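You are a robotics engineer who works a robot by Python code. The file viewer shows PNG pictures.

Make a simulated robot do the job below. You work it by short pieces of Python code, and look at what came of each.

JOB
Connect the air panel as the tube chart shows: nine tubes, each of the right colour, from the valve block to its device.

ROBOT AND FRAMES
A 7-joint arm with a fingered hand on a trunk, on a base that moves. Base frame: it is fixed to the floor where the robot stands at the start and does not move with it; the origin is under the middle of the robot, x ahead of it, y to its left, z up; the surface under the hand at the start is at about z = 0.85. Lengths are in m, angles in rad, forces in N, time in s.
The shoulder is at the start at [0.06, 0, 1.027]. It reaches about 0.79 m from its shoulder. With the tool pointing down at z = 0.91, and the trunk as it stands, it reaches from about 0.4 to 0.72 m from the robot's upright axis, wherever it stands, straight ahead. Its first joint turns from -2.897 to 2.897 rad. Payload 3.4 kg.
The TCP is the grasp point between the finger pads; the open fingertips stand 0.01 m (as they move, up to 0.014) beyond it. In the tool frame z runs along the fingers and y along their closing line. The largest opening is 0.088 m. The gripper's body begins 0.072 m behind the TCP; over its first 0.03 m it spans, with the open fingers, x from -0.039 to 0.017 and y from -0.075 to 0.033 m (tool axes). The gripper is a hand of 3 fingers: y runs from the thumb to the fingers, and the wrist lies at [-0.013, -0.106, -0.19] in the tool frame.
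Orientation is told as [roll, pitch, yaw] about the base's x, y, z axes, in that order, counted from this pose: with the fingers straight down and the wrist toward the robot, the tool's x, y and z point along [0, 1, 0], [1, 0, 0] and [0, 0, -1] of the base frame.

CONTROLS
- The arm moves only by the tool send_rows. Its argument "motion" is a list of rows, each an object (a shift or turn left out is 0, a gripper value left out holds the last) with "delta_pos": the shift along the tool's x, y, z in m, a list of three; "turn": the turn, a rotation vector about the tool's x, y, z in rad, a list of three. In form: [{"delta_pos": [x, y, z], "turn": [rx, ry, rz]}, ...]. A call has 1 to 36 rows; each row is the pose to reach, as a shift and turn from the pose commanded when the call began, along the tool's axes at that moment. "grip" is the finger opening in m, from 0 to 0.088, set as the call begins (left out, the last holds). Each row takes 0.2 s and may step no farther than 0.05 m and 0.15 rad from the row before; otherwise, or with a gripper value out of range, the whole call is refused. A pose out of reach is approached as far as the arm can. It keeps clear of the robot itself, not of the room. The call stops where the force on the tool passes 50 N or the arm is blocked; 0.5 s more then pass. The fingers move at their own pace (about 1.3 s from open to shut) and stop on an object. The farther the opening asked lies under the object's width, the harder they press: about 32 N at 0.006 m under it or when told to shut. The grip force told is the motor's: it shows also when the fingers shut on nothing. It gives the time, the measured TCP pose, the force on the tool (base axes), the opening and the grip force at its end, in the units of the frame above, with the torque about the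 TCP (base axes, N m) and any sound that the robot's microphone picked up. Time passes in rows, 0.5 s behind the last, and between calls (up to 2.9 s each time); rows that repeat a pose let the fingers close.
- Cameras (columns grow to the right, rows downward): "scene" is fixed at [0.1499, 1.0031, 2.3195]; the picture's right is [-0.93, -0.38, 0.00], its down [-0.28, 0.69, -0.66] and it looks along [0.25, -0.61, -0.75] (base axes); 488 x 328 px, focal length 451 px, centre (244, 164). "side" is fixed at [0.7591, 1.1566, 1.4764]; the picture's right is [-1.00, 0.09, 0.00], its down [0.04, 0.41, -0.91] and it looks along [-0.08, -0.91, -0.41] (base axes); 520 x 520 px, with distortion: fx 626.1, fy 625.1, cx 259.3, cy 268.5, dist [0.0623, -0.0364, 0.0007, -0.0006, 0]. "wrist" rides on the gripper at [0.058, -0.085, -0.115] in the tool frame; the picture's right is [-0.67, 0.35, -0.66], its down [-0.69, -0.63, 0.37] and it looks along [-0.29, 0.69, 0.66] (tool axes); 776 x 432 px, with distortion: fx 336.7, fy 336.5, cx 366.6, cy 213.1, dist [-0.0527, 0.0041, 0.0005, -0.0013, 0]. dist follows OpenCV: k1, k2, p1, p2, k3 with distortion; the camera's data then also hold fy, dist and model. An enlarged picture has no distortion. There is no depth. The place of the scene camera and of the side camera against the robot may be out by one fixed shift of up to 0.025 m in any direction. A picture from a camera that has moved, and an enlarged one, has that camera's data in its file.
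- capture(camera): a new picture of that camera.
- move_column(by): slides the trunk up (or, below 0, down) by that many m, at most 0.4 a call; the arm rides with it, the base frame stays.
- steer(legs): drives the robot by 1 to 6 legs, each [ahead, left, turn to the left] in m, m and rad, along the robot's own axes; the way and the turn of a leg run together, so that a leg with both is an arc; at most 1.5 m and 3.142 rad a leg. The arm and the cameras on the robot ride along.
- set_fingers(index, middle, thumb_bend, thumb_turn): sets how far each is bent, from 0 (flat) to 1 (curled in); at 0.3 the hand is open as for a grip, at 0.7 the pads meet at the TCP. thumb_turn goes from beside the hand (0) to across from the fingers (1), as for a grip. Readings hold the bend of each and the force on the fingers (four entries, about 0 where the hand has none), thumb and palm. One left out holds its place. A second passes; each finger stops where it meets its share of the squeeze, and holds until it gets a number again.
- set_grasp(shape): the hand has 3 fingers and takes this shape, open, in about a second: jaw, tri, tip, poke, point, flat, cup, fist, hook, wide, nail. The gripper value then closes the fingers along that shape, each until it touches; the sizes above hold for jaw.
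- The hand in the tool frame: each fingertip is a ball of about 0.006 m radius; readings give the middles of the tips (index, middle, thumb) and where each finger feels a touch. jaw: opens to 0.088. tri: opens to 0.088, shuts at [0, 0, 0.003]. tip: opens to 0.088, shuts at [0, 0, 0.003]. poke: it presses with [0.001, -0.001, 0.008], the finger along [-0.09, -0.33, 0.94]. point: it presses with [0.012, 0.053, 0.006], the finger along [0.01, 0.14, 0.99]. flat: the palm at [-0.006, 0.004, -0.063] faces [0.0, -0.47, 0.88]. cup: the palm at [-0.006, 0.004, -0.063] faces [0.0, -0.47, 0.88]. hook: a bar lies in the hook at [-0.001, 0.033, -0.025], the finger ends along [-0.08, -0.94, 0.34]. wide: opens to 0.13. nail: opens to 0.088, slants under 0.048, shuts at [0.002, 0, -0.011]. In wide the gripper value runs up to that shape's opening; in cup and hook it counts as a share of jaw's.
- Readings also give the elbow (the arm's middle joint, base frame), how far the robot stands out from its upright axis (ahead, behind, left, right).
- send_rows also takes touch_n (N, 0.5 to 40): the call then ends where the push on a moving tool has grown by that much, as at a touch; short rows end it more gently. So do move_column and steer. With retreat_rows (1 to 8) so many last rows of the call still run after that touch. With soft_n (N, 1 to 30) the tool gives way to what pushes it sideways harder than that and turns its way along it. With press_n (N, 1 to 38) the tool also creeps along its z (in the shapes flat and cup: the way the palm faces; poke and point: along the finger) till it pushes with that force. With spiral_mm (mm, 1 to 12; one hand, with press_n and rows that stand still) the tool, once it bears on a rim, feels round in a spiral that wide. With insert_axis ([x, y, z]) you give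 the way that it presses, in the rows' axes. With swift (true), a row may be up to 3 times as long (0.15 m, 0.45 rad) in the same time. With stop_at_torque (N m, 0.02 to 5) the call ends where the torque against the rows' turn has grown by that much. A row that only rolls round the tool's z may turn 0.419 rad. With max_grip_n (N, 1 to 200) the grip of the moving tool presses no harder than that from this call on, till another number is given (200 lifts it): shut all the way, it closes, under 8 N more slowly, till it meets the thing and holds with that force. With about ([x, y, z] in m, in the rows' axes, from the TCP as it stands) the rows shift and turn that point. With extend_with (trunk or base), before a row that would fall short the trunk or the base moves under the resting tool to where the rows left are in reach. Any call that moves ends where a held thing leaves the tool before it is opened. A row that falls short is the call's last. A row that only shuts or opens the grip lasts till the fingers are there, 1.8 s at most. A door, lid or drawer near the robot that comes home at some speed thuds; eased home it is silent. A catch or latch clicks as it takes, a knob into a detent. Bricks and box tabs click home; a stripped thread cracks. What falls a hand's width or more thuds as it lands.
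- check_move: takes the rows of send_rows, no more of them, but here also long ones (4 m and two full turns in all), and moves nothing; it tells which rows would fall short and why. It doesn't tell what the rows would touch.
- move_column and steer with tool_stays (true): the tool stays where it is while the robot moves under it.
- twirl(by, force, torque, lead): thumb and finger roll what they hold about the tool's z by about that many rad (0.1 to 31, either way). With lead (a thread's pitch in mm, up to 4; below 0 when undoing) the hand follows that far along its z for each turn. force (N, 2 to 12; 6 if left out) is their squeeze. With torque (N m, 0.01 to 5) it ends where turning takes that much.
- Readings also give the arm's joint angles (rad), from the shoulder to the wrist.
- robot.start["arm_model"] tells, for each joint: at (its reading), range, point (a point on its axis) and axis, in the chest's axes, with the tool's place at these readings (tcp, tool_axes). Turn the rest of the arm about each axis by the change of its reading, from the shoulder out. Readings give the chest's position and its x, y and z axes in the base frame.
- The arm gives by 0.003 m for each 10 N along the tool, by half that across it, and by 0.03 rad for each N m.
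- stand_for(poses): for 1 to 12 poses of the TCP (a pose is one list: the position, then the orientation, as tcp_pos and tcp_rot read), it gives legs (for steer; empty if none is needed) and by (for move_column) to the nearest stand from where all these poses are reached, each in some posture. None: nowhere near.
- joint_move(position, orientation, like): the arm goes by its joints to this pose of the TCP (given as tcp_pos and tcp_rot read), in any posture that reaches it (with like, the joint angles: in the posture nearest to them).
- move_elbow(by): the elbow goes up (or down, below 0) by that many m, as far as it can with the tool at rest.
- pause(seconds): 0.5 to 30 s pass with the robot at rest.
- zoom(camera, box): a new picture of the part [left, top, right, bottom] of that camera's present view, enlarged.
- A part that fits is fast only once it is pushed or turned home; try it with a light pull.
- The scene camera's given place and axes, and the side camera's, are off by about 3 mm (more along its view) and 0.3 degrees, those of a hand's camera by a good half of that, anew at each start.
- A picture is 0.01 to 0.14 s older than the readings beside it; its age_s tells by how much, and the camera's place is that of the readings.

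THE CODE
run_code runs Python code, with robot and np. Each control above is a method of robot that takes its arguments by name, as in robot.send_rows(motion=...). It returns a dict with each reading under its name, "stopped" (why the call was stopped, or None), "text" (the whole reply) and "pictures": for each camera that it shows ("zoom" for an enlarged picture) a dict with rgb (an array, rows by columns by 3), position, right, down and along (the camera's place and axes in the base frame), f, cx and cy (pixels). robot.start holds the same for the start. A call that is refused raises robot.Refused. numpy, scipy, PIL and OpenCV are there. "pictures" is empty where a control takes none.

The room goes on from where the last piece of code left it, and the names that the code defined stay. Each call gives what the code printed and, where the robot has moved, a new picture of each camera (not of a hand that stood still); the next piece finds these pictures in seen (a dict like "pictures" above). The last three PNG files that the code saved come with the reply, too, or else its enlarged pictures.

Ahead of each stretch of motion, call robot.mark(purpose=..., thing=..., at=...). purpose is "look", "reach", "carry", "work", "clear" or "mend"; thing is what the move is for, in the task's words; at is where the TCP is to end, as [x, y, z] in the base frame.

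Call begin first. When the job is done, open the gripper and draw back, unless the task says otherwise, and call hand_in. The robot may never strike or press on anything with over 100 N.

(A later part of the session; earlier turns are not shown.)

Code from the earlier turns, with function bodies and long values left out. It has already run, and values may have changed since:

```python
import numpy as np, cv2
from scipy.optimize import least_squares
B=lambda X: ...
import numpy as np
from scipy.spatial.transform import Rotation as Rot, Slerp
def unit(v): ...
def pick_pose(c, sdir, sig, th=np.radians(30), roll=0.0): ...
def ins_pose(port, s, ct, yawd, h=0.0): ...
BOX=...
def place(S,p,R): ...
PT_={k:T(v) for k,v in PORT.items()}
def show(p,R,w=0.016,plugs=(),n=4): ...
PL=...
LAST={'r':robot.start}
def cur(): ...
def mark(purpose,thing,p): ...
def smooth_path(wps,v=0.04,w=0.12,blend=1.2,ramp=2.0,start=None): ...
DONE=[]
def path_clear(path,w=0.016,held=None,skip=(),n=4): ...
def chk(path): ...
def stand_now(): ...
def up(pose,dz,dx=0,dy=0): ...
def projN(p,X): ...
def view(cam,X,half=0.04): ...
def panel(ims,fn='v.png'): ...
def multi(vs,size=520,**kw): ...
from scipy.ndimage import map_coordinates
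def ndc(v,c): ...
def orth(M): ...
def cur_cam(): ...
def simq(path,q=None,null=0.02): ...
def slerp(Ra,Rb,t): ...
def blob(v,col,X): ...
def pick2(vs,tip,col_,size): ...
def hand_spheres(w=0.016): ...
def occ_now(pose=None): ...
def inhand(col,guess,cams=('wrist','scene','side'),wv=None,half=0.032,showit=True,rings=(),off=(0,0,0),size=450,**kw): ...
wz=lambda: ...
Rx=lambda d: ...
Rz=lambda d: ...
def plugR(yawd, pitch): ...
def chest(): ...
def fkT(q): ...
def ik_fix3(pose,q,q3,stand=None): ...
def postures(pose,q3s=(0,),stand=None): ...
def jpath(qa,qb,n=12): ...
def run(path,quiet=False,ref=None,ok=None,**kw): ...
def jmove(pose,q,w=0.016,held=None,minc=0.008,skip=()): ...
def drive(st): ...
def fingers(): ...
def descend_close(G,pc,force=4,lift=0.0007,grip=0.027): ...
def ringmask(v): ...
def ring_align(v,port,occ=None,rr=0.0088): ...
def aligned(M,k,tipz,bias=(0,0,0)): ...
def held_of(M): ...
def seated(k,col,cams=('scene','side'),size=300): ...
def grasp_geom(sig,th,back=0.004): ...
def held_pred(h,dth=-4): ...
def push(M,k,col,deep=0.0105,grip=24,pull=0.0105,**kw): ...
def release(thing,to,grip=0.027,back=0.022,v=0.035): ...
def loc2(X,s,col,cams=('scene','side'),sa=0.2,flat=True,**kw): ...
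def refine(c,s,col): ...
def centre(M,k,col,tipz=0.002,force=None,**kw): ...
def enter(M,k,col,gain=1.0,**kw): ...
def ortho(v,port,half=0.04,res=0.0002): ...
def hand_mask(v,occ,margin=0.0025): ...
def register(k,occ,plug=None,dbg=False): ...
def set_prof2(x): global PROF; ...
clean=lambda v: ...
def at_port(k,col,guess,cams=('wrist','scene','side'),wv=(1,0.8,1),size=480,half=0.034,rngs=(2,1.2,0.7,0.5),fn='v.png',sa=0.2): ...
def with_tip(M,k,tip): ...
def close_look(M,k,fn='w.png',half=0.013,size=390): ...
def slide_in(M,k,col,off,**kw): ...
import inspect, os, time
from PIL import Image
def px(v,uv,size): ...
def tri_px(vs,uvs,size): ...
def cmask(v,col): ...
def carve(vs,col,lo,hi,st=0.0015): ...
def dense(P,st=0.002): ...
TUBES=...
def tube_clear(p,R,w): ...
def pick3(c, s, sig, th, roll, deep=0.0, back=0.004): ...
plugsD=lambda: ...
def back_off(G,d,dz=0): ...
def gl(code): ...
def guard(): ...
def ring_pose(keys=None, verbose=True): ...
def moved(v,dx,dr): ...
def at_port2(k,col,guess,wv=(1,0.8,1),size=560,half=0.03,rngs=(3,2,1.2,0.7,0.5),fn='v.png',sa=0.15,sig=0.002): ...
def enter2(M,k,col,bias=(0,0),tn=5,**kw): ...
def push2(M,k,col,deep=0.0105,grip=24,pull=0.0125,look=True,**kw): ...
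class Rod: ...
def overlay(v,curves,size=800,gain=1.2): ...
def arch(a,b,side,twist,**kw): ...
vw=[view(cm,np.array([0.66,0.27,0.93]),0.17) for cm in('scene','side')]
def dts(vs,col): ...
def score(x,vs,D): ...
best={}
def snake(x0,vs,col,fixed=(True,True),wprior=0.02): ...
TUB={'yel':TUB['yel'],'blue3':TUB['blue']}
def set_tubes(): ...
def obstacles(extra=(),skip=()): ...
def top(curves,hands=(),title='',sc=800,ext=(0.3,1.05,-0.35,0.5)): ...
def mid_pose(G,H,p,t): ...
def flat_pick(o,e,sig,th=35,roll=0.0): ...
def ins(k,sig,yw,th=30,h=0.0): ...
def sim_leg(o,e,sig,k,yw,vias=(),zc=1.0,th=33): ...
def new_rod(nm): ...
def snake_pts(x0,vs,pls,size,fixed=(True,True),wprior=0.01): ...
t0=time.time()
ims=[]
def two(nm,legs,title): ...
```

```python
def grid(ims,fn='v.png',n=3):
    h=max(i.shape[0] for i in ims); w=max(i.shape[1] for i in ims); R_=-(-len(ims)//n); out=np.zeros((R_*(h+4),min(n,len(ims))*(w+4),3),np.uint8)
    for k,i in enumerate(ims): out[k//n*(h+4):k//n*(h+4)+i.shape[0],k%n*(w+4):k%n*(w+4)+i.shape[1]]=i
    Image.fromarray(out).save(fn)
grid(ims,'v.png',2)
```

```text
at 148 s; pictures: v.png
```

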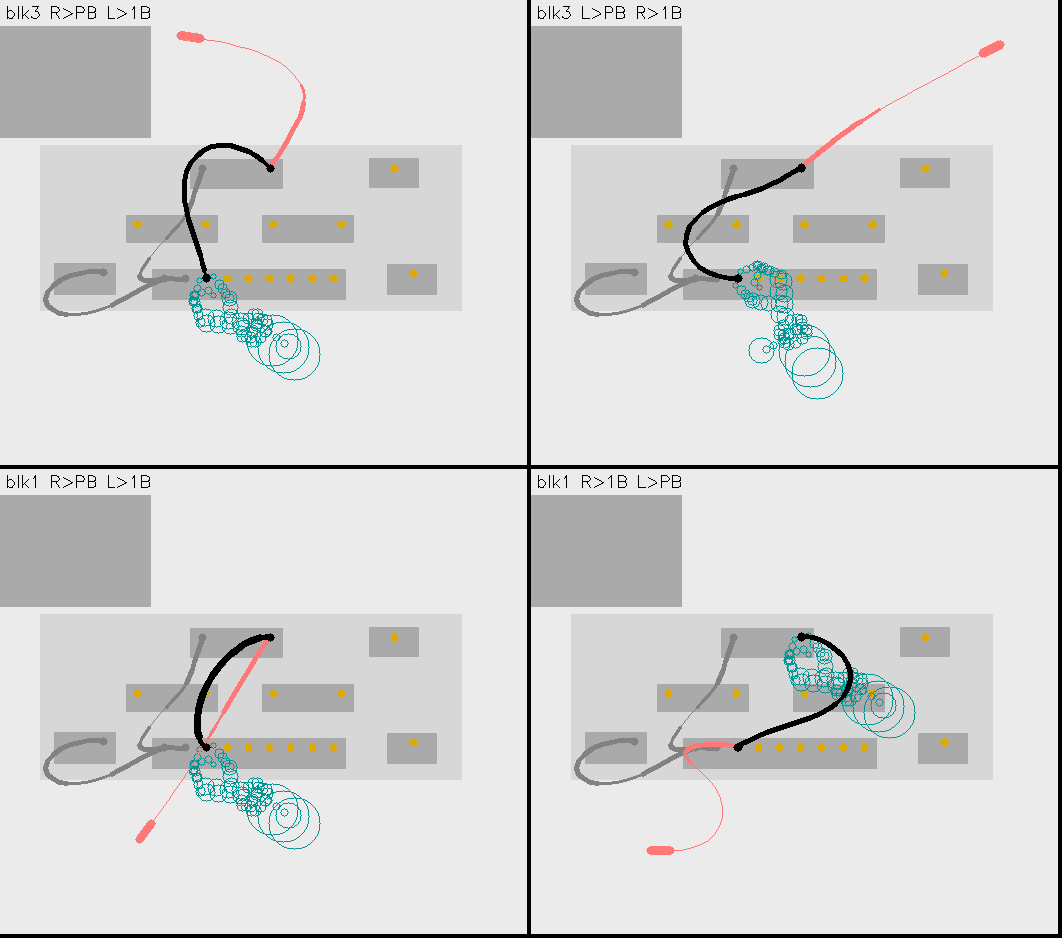

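```python
def seq(plan,sc=620):
    T0=dict(TUB); D0=list(DONE); ims=[]
    try:
        for nm,legs in plan:
            o=new_rod(nm); xs=[]; Hs=[]; txt=''
            for i,lg in enumerate(legs):
                if i: c,s=o.plug(lg[0]); txt+=' free %s %s'%(c.round(3),s.round(2))
                G_,H_=sim_leg(o,*lg); I_=ins(lg[2],lg[1],lg[3],29); xs.append(o.x.copy()); Hs.append(I_)
                tc=min(tube_clear(*I_,0.02),key=lambda t:t[1]); pcx=path_clear([I_],0.02,None,n=2); own=(np.linalg.norm(place(hand_spheres(0.02),*I_)[:,None,:3]-dense(o.x[3:-3])[None],axis=2)-hand_spheres(0.02)[:,3:4]).min()
                txt+=' | %s tubes %s %.0f %s own %.0f hard %s'%(lg[2],tc[0],tc[1],tc[2],own*1e3,[(k,round(v[0]*1e3),v[1]) for k,v in pcx]); DONE.append(lg[2]); o.obs=obstacles(skip=()) if i==0 and False else o.obs
            print(nm,txt,'twist',np.degrees(o.th).round(),'zmax',o.x[:,2].max().round(3))
            ims.append(top([(xs[0],(255,120,120)),(o.x,(0,0,0))],Hs,nm+' '+' '.join('LR'[l[0]]+'>'+l[2] for l in legs),sc=sc)); TUB[nm]=o.x.copy(); set_tubes()
    finally:
        TUB.clear(); TUB.update(T0); set_tubes(); DONE[:]=D0
    return ims
plan=[('blk3',[(1,-1,'PB',-18),(0,1,'1B',115,[(0.85,0.2,1.03),(0.66,0.2,1.02)])]),
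      ('blue1',[(1,-1,'2A',-18),(0,1,'TA',-15,[(0.55,0.42,1.03),(0.67,0.36,1.02)])]),
      ('blk1',[(1,-1,'TB',-10,[(0.58,-0.03,0.98),(0.68,0.09,0.96)]),(0,1,'2B',115,[(0.5,0.2,1.0)])]),
      ('blue2',[(1,-1,'GA',-15),(0,1,'3A',115,[(0.8,0.15,1.04),(0.64,0.1,1.04)])]),
      ('blk2',[(1,-1,'GB',-15,[(0.38,-0.05,0.92),(0.45,-0.2,0.95),(0.6,-0.13,0.98)]),(0,1,'3B',115)]),
      ('red1',[(1,-1,'BL',-15,[(0.52,-0.3,0.92),(0.56,-0.36,0.95),(0.7,-0.25,1.0)]),(0,1,'4',115)]),
      ('red2',[(1,-1,'VA',-18,[(0.46,-0.33,0.93),(0.55,-0.26,0.97)]),(0,1,'5',105)])]
ims=seq(plan,560); grid(ims,'v.png',4)
```

```text
blk3  | PB tubes blue3 100 tip own 28 hard [('push', 11, 'tip'), ('rodP', 33, 'middle')] free [0.991 0.196 0.857] [0.15 0.99 0.05] | 1B tubes blue3 18 tip own 32 hard [('plug1A', 6, 'tip'), ('valve', 11, 'tip')] twist 128.0 zmax 1.012
blue1  | 2A tubes blk3 29 tip own 29 hard [('valve', 10, 'tip'), ('plug1B', 19, 'tip')] free [0.475 0.422 0.857] [0.02 1.   0.05] | TA tubes yel 10 wrist own 24 hard [('tamp', 12, 'tip'), ('reg', 12, 'camera')] twist -112.0 zmax 1.018
blk1  | TB tubes blue1 15 thumb own 21 hard [('tamp', 11, 'tip'), ('rodT', 26, 'middle')] free [0.433 0.289 0.857] [-0.33  0.94  0.05] | 2B tubes blue1 18 tip own 26 hard [('plug2A', 6, 'tip'), ('valve', 11, 'tip')] twist -6.0 zmax 1.049
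blue2  | GA tubes blk1 57 thumb own 25 hard [('gate', 11, 'tip'), ('push', 33, 'index')] free [0.899 0.164 0.857] [0.16 0.99 0.05] | 3A tubes blk1 17 tip own -7 hard [('plug2B', 6, 'tip'), ('valve', 11, 'tip')] twist 87.0 zmax 0.991
blk2  | GB tubes blue2 74 thumb own 32 hard [('gate', 11, 'tip'), ('rodG', 26, 'middle')] free [0.408 0.197 0.857] [-0.75  0.66  0.05] | 3B tubes blue2 -8 palm own 22 hard [('plug3A', 6, 'tip'), ('valve', 11, 'tip')] twist -47.0 zmax 1.073
red1  | BL tubes blk2 83 camera own 27 hard [('blow', 11, 'tip'), ('plate', 68, 'tip')] free [0.524 0.066 0.857] [-0.2   0.98  0.05] | 4 tubes blue2 -15 palm own 25 hard [('plug3B', 6, 'tip'), ('valve', 11, 'tip')] twist -113.0 zmax 1.068
red2  | VA tubes blk2 131 tip own 29 hard [('vac', 10, 'tip'), ('plate', 49, 'tip')] free [0.404 0.1   0.857] [-0.39  0.92  0.05] | 5 tubes blue2 -4 middle own 29 hard [('plug4', 4, 'tip'), ('valve', 12, 'tip')] twist -108.0 zmax 0.991
at 148 s; pictures: v.png
```

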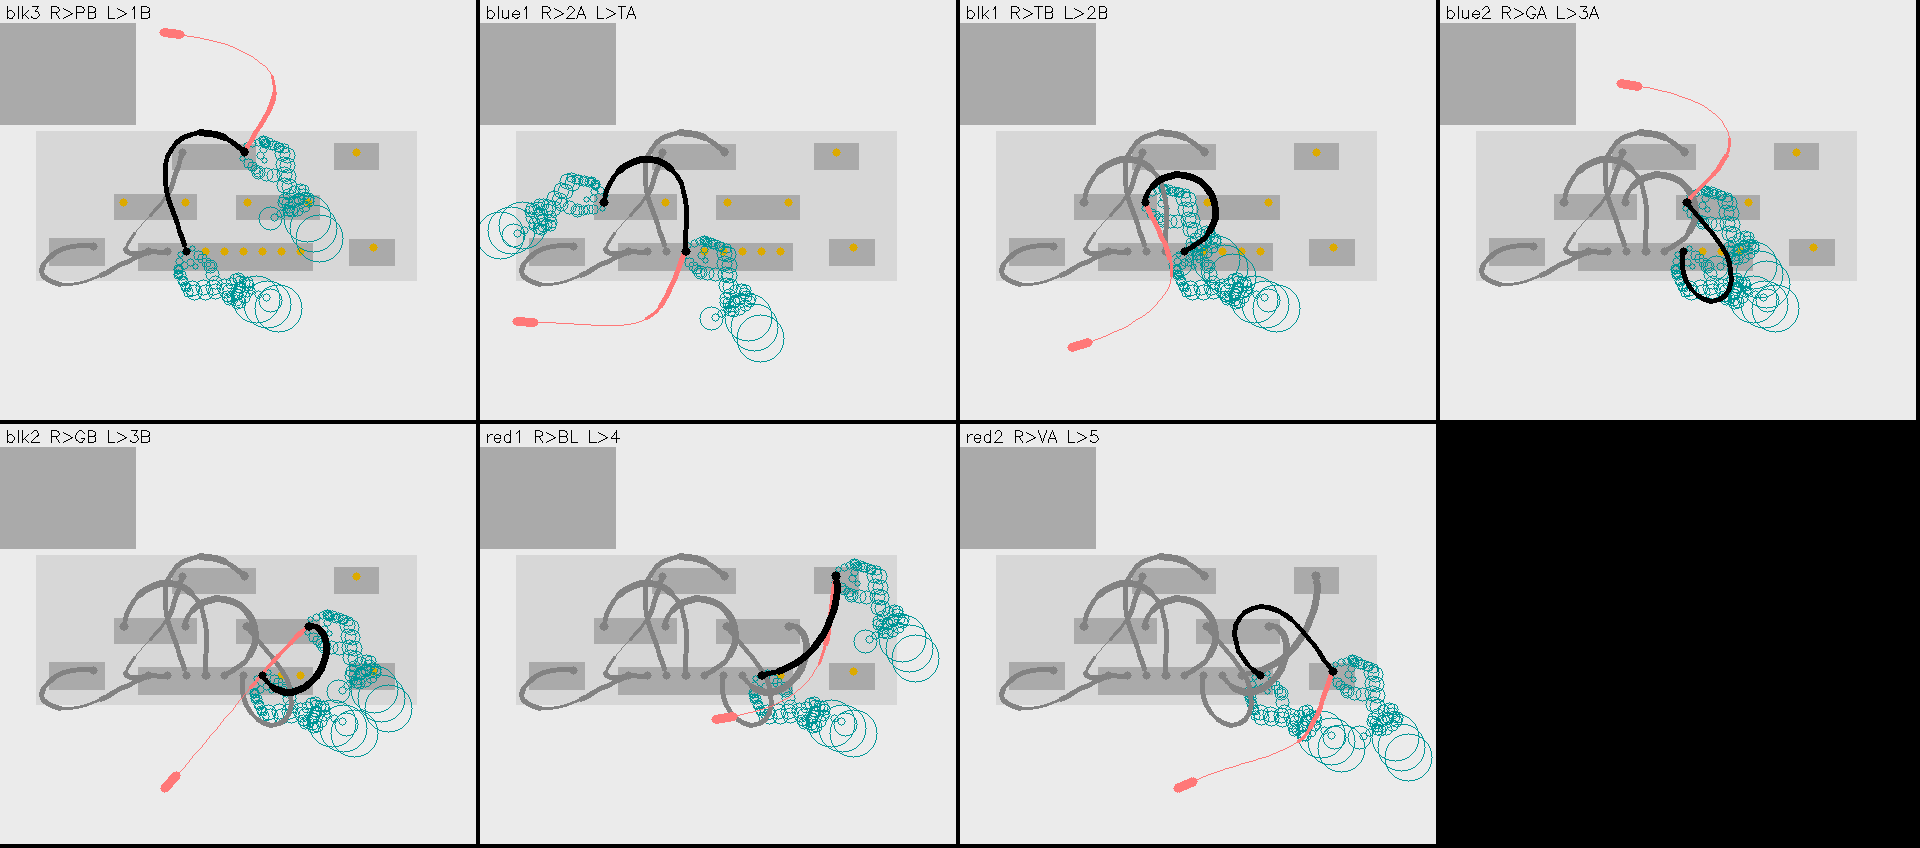

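```python
for f in os.listdir('.'):
    if f.endswith('.png'): os.remove(f)
cK,sK,vs=loc2((0.986,-0.252),[0,-1,0],'blk')
cL,sL,vs2=loc2((0.987,0.18),[0,1,0],'blk')
panel(multi(vs,380,plugs=[(cK,sK)],gain=1.3)+multi(vs2,380,plugs=[(cL,sL)],gain=1.3),'v.png')
G=pick_pose(cK,sK,-1,np.radians(33),0.05); print(G[0],G[1].round(2)); print(show(*G,0.022))
I=ins('PB',-1,-18,29)
for st in((0.27,-0.14,0),(0.285,-0.14,0),(0.285,-0.05,0),(0.285,0.0,0),(0.30,-0.1,0)):
    print(st,[q.round(2) for q in postures(G,stand=np.array(st))][:1],[q.round(2) for q in postures(I,stand=np.array(st))][:2])
G_=pick_pose(cL,sL,1,np.radians(35),0.05)
for st in((0.285,0.0,0),(0.285,0.1,0),(0.285,0.2,0),(0.30,0.24,0)):
    print(st,[q.round(2) for q in postures(G_,stand=np.array(st))][:2],[[q.round(2) for q in postures(ins('1B',1,yw,30),stand=np.array(st))][:2] for yw in(115,135)])
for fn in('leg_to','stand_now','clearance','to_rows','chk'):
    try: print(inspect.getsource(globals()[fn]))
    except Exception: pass
```

```text
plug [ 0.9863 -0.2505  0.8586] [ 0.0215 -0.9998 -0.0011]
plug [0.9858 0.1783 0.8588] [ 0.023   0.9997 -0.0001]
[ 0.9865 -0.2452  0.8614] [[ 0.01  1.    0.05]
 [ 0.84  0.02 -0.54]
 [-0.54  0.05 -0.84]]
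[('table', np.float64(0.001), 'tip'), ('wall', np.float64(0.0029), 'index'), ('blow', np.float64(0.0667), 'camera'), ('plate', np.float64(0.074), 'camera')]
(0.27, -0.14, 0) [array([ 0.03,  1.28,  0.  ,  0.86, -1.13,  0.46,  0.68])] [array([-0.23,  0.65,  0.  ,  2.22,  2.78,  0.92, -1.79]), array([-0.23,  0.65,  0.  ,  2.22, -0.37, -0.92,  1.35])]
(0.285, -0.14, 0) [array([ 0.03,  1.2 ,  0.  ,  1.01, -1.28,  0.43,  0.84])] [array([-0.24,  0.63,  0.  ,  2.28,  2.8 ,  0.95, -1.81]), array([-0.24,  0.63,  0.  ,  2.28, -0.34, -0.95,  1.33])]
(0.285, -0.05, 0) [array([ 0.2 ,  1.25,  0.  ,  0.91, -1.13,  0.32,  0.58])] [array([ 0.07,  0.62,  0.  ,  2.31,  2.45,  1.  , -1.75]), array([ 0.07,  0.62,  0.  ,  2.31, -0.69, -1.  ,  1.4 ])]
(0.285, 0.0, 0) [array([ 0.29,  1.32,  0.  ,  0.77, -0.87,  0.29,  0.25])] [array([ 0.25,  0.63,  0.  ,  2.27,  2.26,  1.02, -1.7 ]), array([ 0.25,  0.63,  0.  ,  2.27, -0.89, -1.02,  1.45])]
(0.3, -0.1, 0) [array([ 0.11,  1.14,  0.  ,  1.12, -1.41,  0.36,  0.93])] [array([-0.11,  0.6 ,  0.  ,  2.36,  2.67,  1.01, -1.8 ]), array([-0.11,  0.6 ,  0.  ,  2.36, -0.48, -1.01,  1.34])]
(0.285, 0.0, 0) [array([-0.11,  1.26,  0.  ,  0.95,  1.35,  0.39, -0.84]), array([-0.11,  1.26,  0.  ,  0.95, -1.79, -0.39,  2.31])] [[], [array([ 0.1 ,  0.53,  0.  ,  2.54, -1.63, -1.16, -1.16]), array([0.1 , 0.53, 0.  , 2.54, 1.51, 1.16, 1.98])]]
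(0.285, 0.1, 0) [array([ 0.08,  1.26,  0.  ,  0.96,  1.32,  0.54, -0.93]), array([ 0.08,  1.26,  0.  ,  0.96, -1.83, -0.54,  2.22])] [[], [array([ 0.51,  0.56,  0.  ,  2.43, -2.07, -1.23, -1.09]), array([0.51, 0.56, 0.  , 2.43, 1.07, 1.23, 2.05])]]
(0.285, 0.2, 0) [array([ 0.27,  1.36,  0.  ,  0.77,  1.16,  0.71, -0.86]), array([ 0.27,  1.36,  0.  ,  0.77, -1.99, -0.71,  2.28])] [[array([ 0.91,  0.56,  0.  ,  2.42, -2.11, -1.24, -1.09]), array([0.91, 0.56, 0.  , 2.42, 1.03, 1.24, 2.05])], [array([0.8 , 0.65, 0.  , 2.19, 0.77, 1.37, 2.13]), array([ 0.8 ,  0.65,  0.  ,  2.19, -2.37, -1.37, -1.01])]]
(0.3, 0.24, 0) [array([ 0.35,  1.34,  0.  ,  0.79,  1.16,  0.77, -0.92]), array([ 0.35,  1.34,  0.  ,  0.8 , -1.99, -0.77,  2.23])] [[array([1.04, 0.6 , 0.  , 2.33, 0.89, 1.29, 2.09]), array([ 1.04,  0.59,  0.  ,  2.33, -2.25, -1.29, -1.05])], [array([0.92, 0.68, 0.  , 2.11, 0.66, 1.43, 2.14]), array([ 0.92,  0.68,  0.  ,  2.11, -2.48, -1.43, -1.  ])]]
at 148 s; pictures: v.png
```

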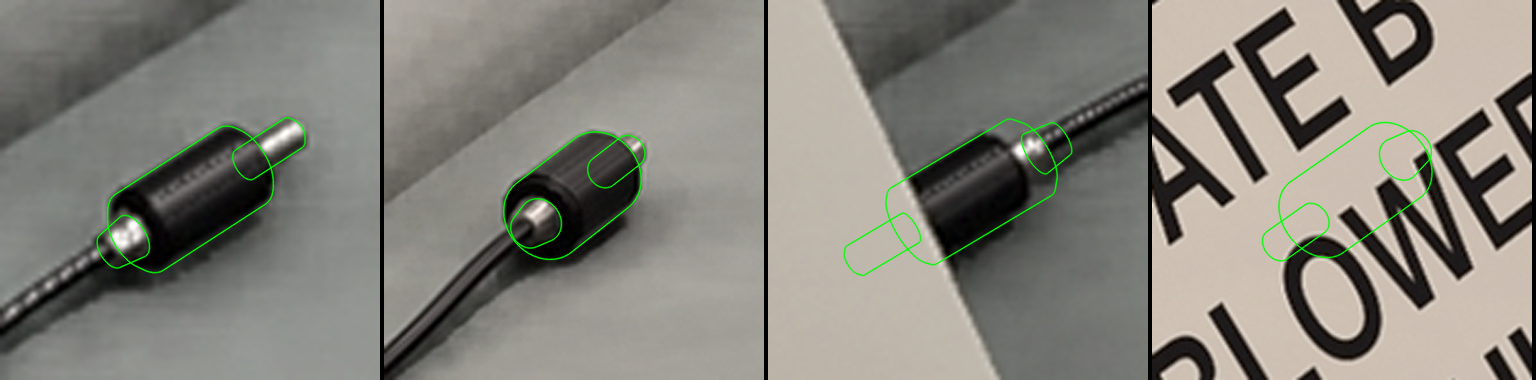

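```python
for f in os.listdir('.'):
    if f.endswith('.png'): os.remove(f)
def clear_all(path,w,held=None,n=3,skip=()):
    hard=[(k,round(v[0]*1e3),v[1],v[2]) for k,v in path_clear(path,w,held,n=n)]
    tc=[(min([t for t in tube_clear(*p,w) if t[0] not in skip],key=lambda t:t[1]),i) for i,p in enumerate(path)]; t,i=min(tc,key=lambda a:a[0][1])
    return hard,('tube',t[0],float(t[1]),t[2],i)
def release_path(to,back=0.024,v=0.04,w=0.14,rise=0.012):
    p,R=cur(); b=unit(-R[:,2]*[1,1,0.6]); a=(p+b*0.008+[0,0,0.001],R)
    return [(p+b*0.001,R),a]+smooth_path([(p+b*back+[0,0,rise],R)]+to,v=v,w=w,start=a,ramp=1.5,blend=0.6)
def shift_for(st):
    # pose now that becomes pose P once the base stands at st
    s0=stand_now(); Rr=Rz(np.degrees(s0[2]-st[2]))
    return lambda P:(np.r_[s0[:2],0]+Rr@(P[0]-np.r_[st[0],st[1],0]),Rr@P[1])
ST=np.array([0.285,-0.12,stand_now()[2]]); PRE=up(G,0.042,-0.012); PD=shift_for(ST)(PRE); pn=cur()
path=release_path([(np.array([0.66,0.02,1.0]),slerp(pn[1],PD[1],0.35)),(np.array([0.8,-0.18,0.97]),slerp(pn[1],PD[1],0.9)),PD])
print(len(path),clear_all(path[3:],0.022)); print(simq(path)[::3].round(2)); chk(path)
print(clear_all([(PD[0]+(PRE[0]-PD[0])*t,PD[1]) for t in np.linspace(0,1,8)],0.022))
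```

```text
18 ([('blow', 18, 'thumb', 14), ('plug1A', 28, 'tip', 0), ('valve', 38, 'tip', 0)], ('tube', 'blue3', 31.6, 'tip', 0))
[[-1.04  0.8  -0.4   2.23  0.08 -0.99  1.55  0.  ]
 [-0.94  0.6  -0.43  2.35 -0.1  -0.9   1.48  0.  ]
 [-0.66  0.29 -0.46  2.3  -0.57 -0.43  1.37  0.  ]
 [-0.24  0.32 -0.18  2.04 -1.64 -0.1   1.99  0.  ]
 [-0.54  0.64 -0.67  1.71 -2.37 -0.22  2.58  0.  ]
 [-0.45  1.03 -0.78  1.33 -2.6  -0.24  2.72  0.  ]]
every row is in reach
fingertips at the last pose, as now bent (base frame): [[0.678, -0.56, 0.902], [0.674, -0.533, 0.949], [0.662, -0.55, 0.902]]
([('wall', 15, 'index', 7), ('blow', 18, 'thumb', 0), ('plate', 38, 'tip', 0)], ('tube', 'blue3', 257.6, 'camera', 0))
at 148 s; pictures: scene, wrist, side
```

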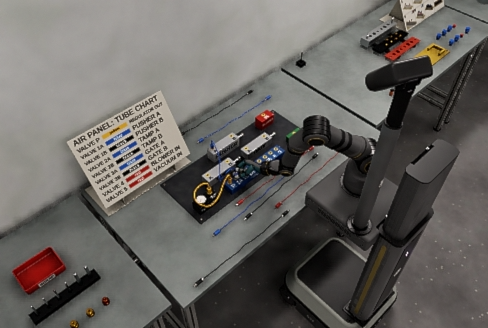

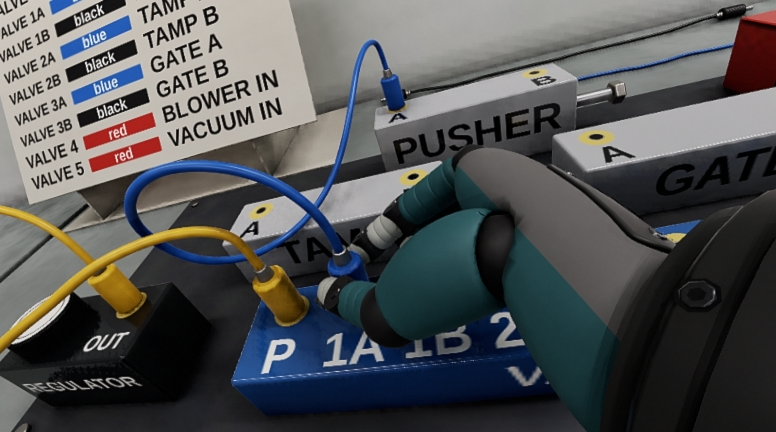

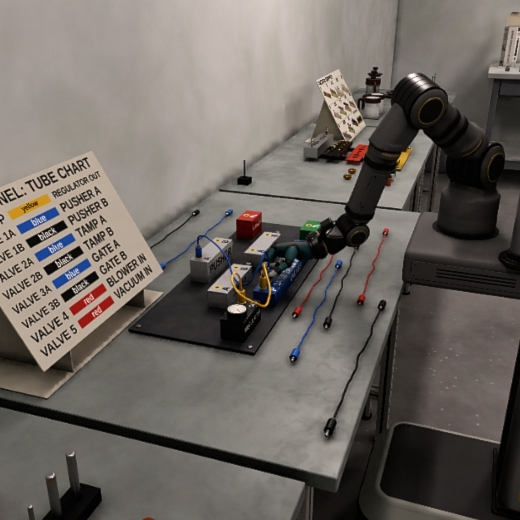

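```python
def guide(path,qb,i0=0,i1=None,qa=None,start=None):
    # keeps the positions; between rows i0 and i1 the wrist joints and the elbow swivel run evenly to qb
    n=len(path); i1=n-1 if i1 is None else i1; qa=np.array(LAST['r']['joint angles']) if qa is None else qa
    if i0>0: qa=simq(path[:i0],qa)[-1,:7]
    P=np.array([(path[i0-1] if i0 else (start or cur()))[0]]+[p for p,_ in path[i0:i1+1]]); d=np.r_[0,np.cumsum(np.linalg.norm(np.diff(P,axis=0),axis=1))]; u=np.arange(len(d))/(len(d)-1); t=0.5*d/d[-1]+0.5*(u*u*(3-2*u))
    out=list(path[:i0]); q=qa.copy(); Ra=(path[i0-1] if i0 else (start or cur()))[1]
    ea=Rot.from_matrix(Ra@fkT(qa)[1].T).as_rotvec(); eb=Rot.from_matrix(path[i1][1]@fkT(qb)[1].T).as_rotvec()
    for k in range(1,len(P)):
        q[[2,4,5,6]]=(qa+(qb-qa)*t[k])[[2,4,5,6]]
        def rs(z): qq=q.copy(); qq[[0,1,3]]=z; return fkT(qq)[0]-P[k]
        q[[0,1,3]]=least_squares(rs,(qa+(qb-qa)*t[k])[[0,1,3]]).x
        out.append((P[k],Rot.from_rotvec(ea*(1-t[k])+eb*t[k]).as_matrix()@fkT(q)[1]))
    return out+list(path[i1+1:])
def steps(path,start=None):
    Ps=[start or cur()]+list(path); return max(np.linalg.norm(b[0]-a[0]) for a,b in zip(Ps,Ps[1:])).round(3),max(Rot.from_matrix(b[1]@a[1].T).magnitude() for a,b in zip(Ps,Ps[1:])).round(3)
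def near(pose,like,q3=0,stand=None):
    qs=postures(pose,(q3,),stand); return min(qs,key=lambda q:np.abs(q-like).sum())
qb=near(PD,np.array([0,1,0,1,-1.2,0.4,0.8])); print(qb.round(2))
path=release_path([(np.array([0.66,0.02,1.0]),slerp(pn[1],PD[1],0.35)),(np.array([0.81,-0.18,0.975]),slerp(pn[1],PD[1],0.9)),PD],v=0.038,w=0.11)
path=guide(path,qb,3); print(len(path),steps(path),clear_all(path[3:],0.022)); print(simq(path)[::3].round(2))
```

```text
[ 0.06  1.04  0.    1.15 -1.26  0.41  0.79]
Traceback (most recent call last):
  File "code106", line 21, in <module>
    path=guide(path,qb,3); print(len(path),steps(path),clear_all(path[3:],0.022)); print(simq(path)[::3].round(2))
                                           ~~~~~^^^^^^
  File "code106", line 16, in steps
    Ps=[start or cur()]+list(path); return max(np.linalg.norm(b[0]-a[0]) for a,b in zip(Ps,Ps[1:])).round(3),max(Rot.from_matrix(b[1]@a[1].T).magnitude() for a,b in zip(Ps,Ps[1:])).round(3)
                                                                                                             ^^^^^^^^^^^^^^^^^^^^^^^^^^^^^^^^^^^^^^^^^^^^^^^^^^^^^^^^^^^^^^^^^^^^^^^^^^^^^
AttributeError: 'float' object has no attribute 'round'
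at 148 s; pictures: none, as the robot has not moved
```

```python
def steps(path,start=None):
    Ps=[start or cur()]+list(path); return round(float(max(np.linalg.norm(b[0]-a[0]) for a,b in zip(Ps,Ps[1:]))),3),round(float(max(Rot.from_matrix(b[1]@a[1].T).magnitude() for a,b in zip(Ps,Ps[1:]))),3)
print(len(path),steps(path),clear_all(path[3:],0.022)); print(simq(path)[::3].round(2))
```

```text
20 (0.037, 0.155) ([('blow', 18, 'thumb', 16), ('plug1A', 27, 'tip', 0), ('valve', 38, 'tip', 0)], ('tube', 'blue3', 30.0, 'tip', 0))
[[-1.04  0.8  -0.4   2.23  0.08 -0.99  1.55  0.  ]
 [-0.94  0.62 -0.41  2.36 -0.02 -0.94  1.52  0.  ]
 [-0.68  0.38 -0.43  2.4  -0.25 -0.72  1.44  0.  ]
 [-0.43  0.31 -0.4   2.24 -0.54 -0.45  1.32  0.  ]
 [-0.25  0.44 -0.3   1.94 -0.95 -0.16  1.29  0.  ]
 [ 0.11  0.63  0.09  1.61 -1.24  0.21  1.07  0.  ]
 [ 0.09  0.99  0.06  1.21 -1.3   0.41  0.82  0.  ]]
at 148 s; pictures: none, as the robot has not moved
```

```python
def limit(path,start=None,wm=0.145,vm=0.048):
    out=[]; a=start or cur()
    for b in path:
        n=int(np.ceil(max(np.linalg.norm(b[0]-a[0])/vm,Rot.from_matrix(b[1]@a[1].T).magnitude()/wm,1e-6)))
        out+=[(a[0]+(b[0]-a[0])*i/n,slerp(a[1],b[1],i/n)) for i in range(1,n+1)]; a=b
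    return out
path=release_path([(np.array([0.66,0.02,1.0]),slerp(pn[1],PD[1],0.35)),(np.array([0.81,-0.18,0.975]),slerp(pn[1],PD[1],0.9)),PD],v=0.034,w=0.10)
path=limit(guide(path,qb,3)); print(len(path),steps(path),clear_all(path[3:],0.022))
mark('clear','blue tube at valve 1A',path[-1][0])
r=run(path,grip=0.022)
mark('reach','black tube, far right plug',PRE[0])
drive(ST); print(cur()[0]-PRE[0])
pc,cK2,ims=refine(cK,sK,'blk'); grid(ims); print(pc[0]-cur()[0])
```

```text
22 (0.033, 0.139) ([('blow', 18, 'thumb', 18), ('plug1A', 23, 'tip', 0), ('valve', 35, 'tip', 0)], ('tube', 'blue3', 26.3, 'tip', 0))
t 152.6 stop None | tcp [ 0.8397 -0.2213  0.9062] F [-0.5 -0.4 -1.1] w 0.0215 gf 0.0 | chest z 1.1185 q [-0.48  1.37 -1.09  1.14 -2.03 -0.37  2.43]
   err mm [1.8 1.  2.8] mrad [1.7 4.  5.4]
t 154.1 stop None | tcp [ 0.9734 -0.245   0.905 ] F [ 0.5 -0.1  0.4] w 0.0215 gf 0.2 | chest z 1.1189 q [-0.48  1.37 -1.09  1.14 -2.03 -0.36  2.43]
stand [ 0.2811 -0.117  -0.0142]
[-0.0011  0.0003  0.0016]
wrist shift mm [ 0.9  1.3 -0. ]
[ 0.0022 -0.0003  0.0001]
at 154 s; pictures: scene, wrist, side, v.png
```

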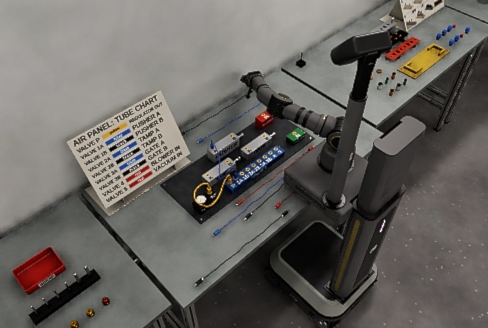

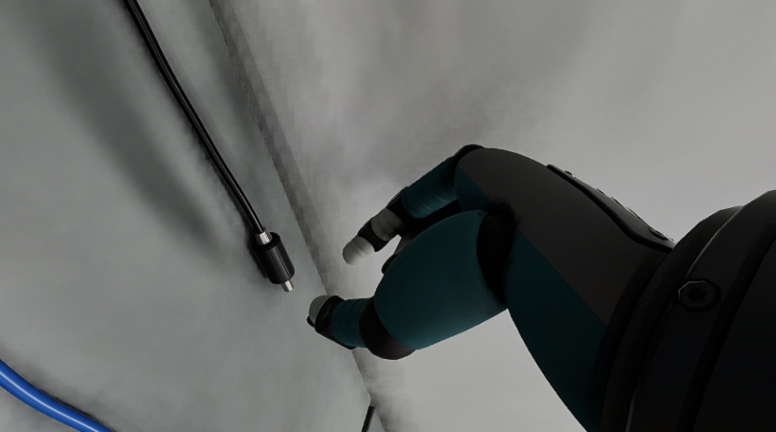

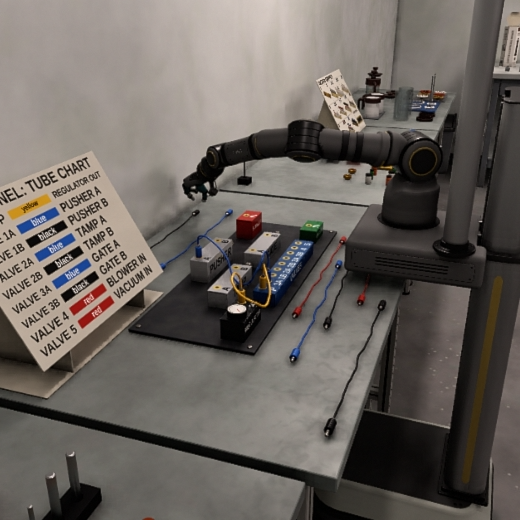

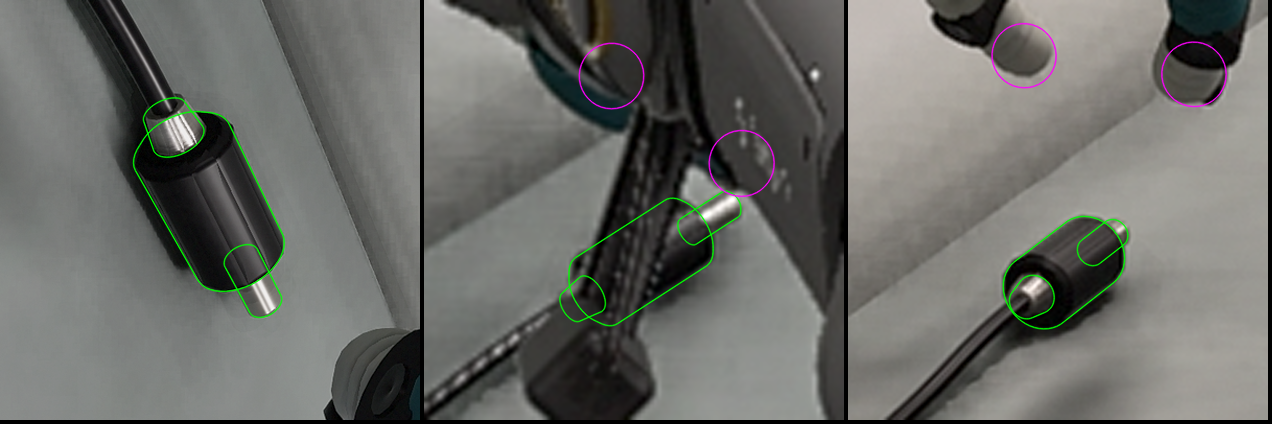

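```python
for f in os.listdir('.'):
    if f.endswith('.png'): os.remove(f)
def descend2(G,pc,force=4.5,sink=0.001,side=True):
    d=pc[0]-G[0]; n=max(2,int(np.ceil((d[2]-0.006)/0.011))); path=[]
    for i in range(1,n+1):
        t=i/n; k=min(1,1.35*t); path.append((G[0]+[d[0]*(1-k),d[1]*(1-k),0.006+(d[2]-0.006)*(1-t)],slerp(pc[1],G[1],k)))
    path+=[up(G,dz) for dz in(0.003,0.0015,0.0005,-0.0005,-0.0015,-0.0025,-0.0035,-0.0045,-0.0055)]
    r=run(path,ref=pc,touch_n=1.5); fingers(); P=cur(); ims=[]
    if side: ims+=multi([view('side',G[0],0.025)],400,gain=1.4)
    r=run([up(P,-sink)],grip=0.0,max_grip_n=force); fingers()
    if side: ims+=multi([view('side',G[0],0.025),view('wrist',G[0],0.025)],400,gain=1.4)
    return ims
G=pick_pose(cK2,sK,-1,np.radians(34),0.05); G=up(G,0,-0.001)
ims=descend2(G,pc); grid(ims)
```

```text
t 157.8 stop stopped in row 12: the force on the tool changed by as much as was asked; the commanded pose now lies on the row's line, as far along as the tool got | tcp [ 0.9852 -0.2428  0.8613] F [0.6 0.7 0.9] w 0.0194 gf 0.0 | chest z 1.1189 q [-0.44  1.54 -1.15  0.99 -2.03 -0.36  2.57]
   err mm [-1.2  1.1  5.5] mrad [-0.7 -2.   0.2]
   tips [[-0.0002, 0.0172, 0.0044], [0.0001, -0.0176, 0.0028]] touch [None, None, [0.0031, -0.0209, 0.0107]] [0.1, 0.0, 0.0, 0.0, 0.9, 0.1]
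t 159.2 stop None | tcp [ 0.9857 -0.2431  0.8615] F [-0.4 -0.2 -0.2] w 0.0093 gf 4.9 | chest z 1.1189 q [-0.44  1.54 -1.15  0.99 -2.03 -0.36  2.57]
   err mm [ 0.5 -0.3  1.2] mrad [-2.  -0.  -1.1]
   tips [[-0.0002, 0.0112, 0.0044], [-0.0001, -0.0117, 0.0028]] touch [[0.0002, 0.0072, 0.0031], None, [0.0001, -0.0068, 0.0034]] [4.8, 0.1, 0.1, 0.0, 4.8, 0.0]
at 159 s; pictures: scene, wrist, side, v.png
```

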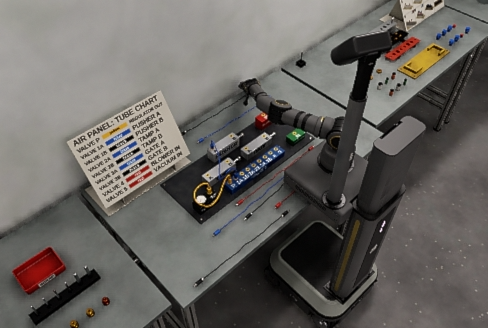

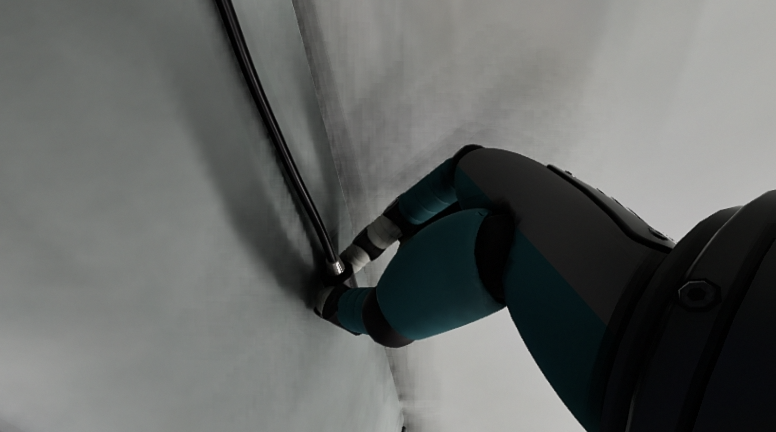

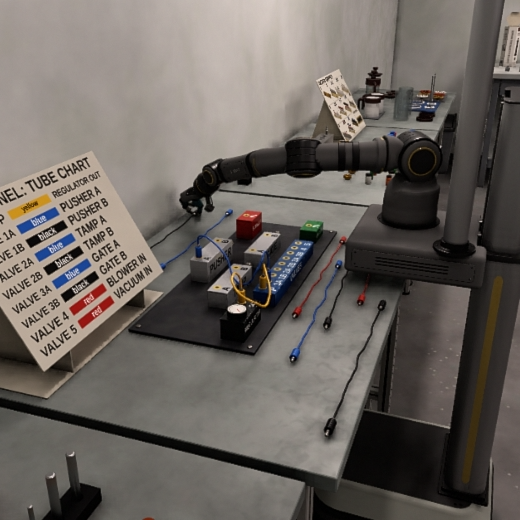

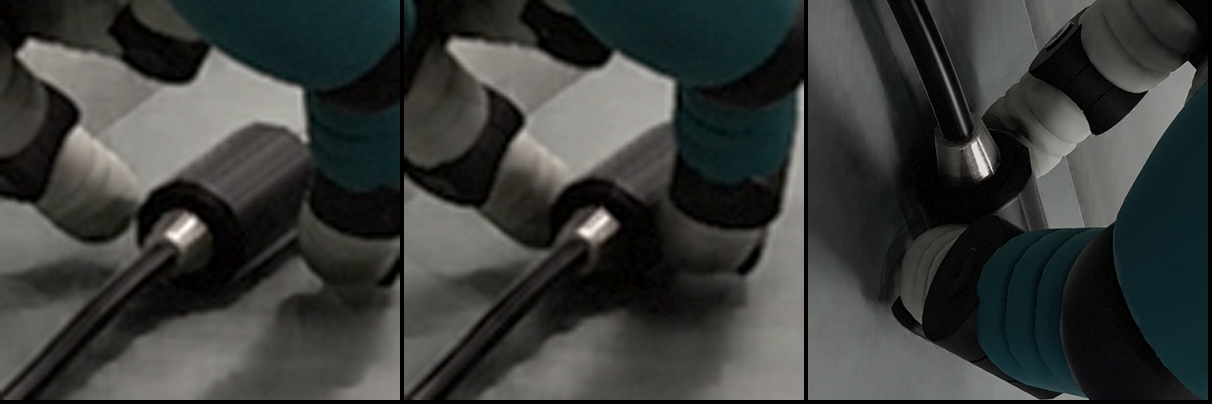

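```python
def carry_path(G,H,vias=(),lift=0.03,v=0.045,w=0.14,over=0.02,ts=None):
    n=len(vias); ts=ts or [(i+1)/(n+1) for i in range(n)]
    wps=[up(G,lift)]+[(np.array(p,float),slerp(G[1],H[1],t)) for p,t in zip(vias,ts)]+[up(H,over),H]
    return limit(smooth_path(wps,v=v,w=w,start=G,blend=0.9,ramp=1.5),G)
def nominal(sig,th,depth=0.0,along=0.004):
    s,g,_=grasp_geom(sig,np.radians(th)); return s,np.array([0.0003,-0.0004,0.003])+along*s+depth*g
hp=nominal(-1,29,0.0005); HOV=ins_pose(PT_['PB'],*hp,-15,0.018); Gn=cur()
path=carry_path(Gn,HOV,[(0.93,-0.17,0.95),(0.83,-0.02,0.985)],ts=[0.25,0.75])
print(len(path),steps(path),clear_all(path[2:],0.009,hp)); print(simq(path)[::3].round(2))
mark('carry','black tube to pusher B',HOV[0])
r=run(path,max_grip_n=4); fingers()
M=at_port2('PB','blk',hp,size=500); close_look(M,'PB',size=330)
```

```text
14 (0.039, 0.138) ([('push', 7, 'tip', 11), ('rodP', 30, 'tip', 11), ('wall', 42, 'index', 0)], ('tube', 'blue3', 100.6, 'tip', 11))
[[-0.45  1.47 -1.09  1.02 -2.12 -0.35  2.59  0.  ]
 [-0.45  0.89 -0.7   1.47 -2.15 -0.29  2.4   0.  ]
 [-0.14  0.54 -0.21  1.78 -1.84 -0.21  2.11  0.  ]
 [ 0.02  0.41  0.03  2.07 -1.05 -0.39  1.56  0.  ]
 [-0.06  0.52  0.07  2.28 -0.59 -0.83  1.39  0.  ]]
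t 163.2 stop None | tcp [0.775  0.0588 0.9522] F [ 0.9  0.3 -0.1] w 0.0109 gf 3.7 | chest z 1.1175 q [-0.61  0.62 -0.47  2.29 -0.54 -1.05  1.66]
   err mm [-3.  -1.4  2.1] mrad [2.5 0.4 3.6]
   tips [[0.0001, 0.0117, 0.003], [-0.0001, -0.0127, 0.0021]] touch [[0.001, 0.0071, 0.003], None, [-0.0005, -0.0068, 0.0021]] [4.2, 0.0, 0.1, 0.0, 4.3, 0.0]
no rings
 tip-port mm [-3.7  1.5  6.1] axis [-0.058  0.151 -0.987] theta 36.5 yaw -5.1 along 5.2 depth 1.2 y -0.5
at 163 s; pictures: scene, wrist, side, v.png, w.png
```

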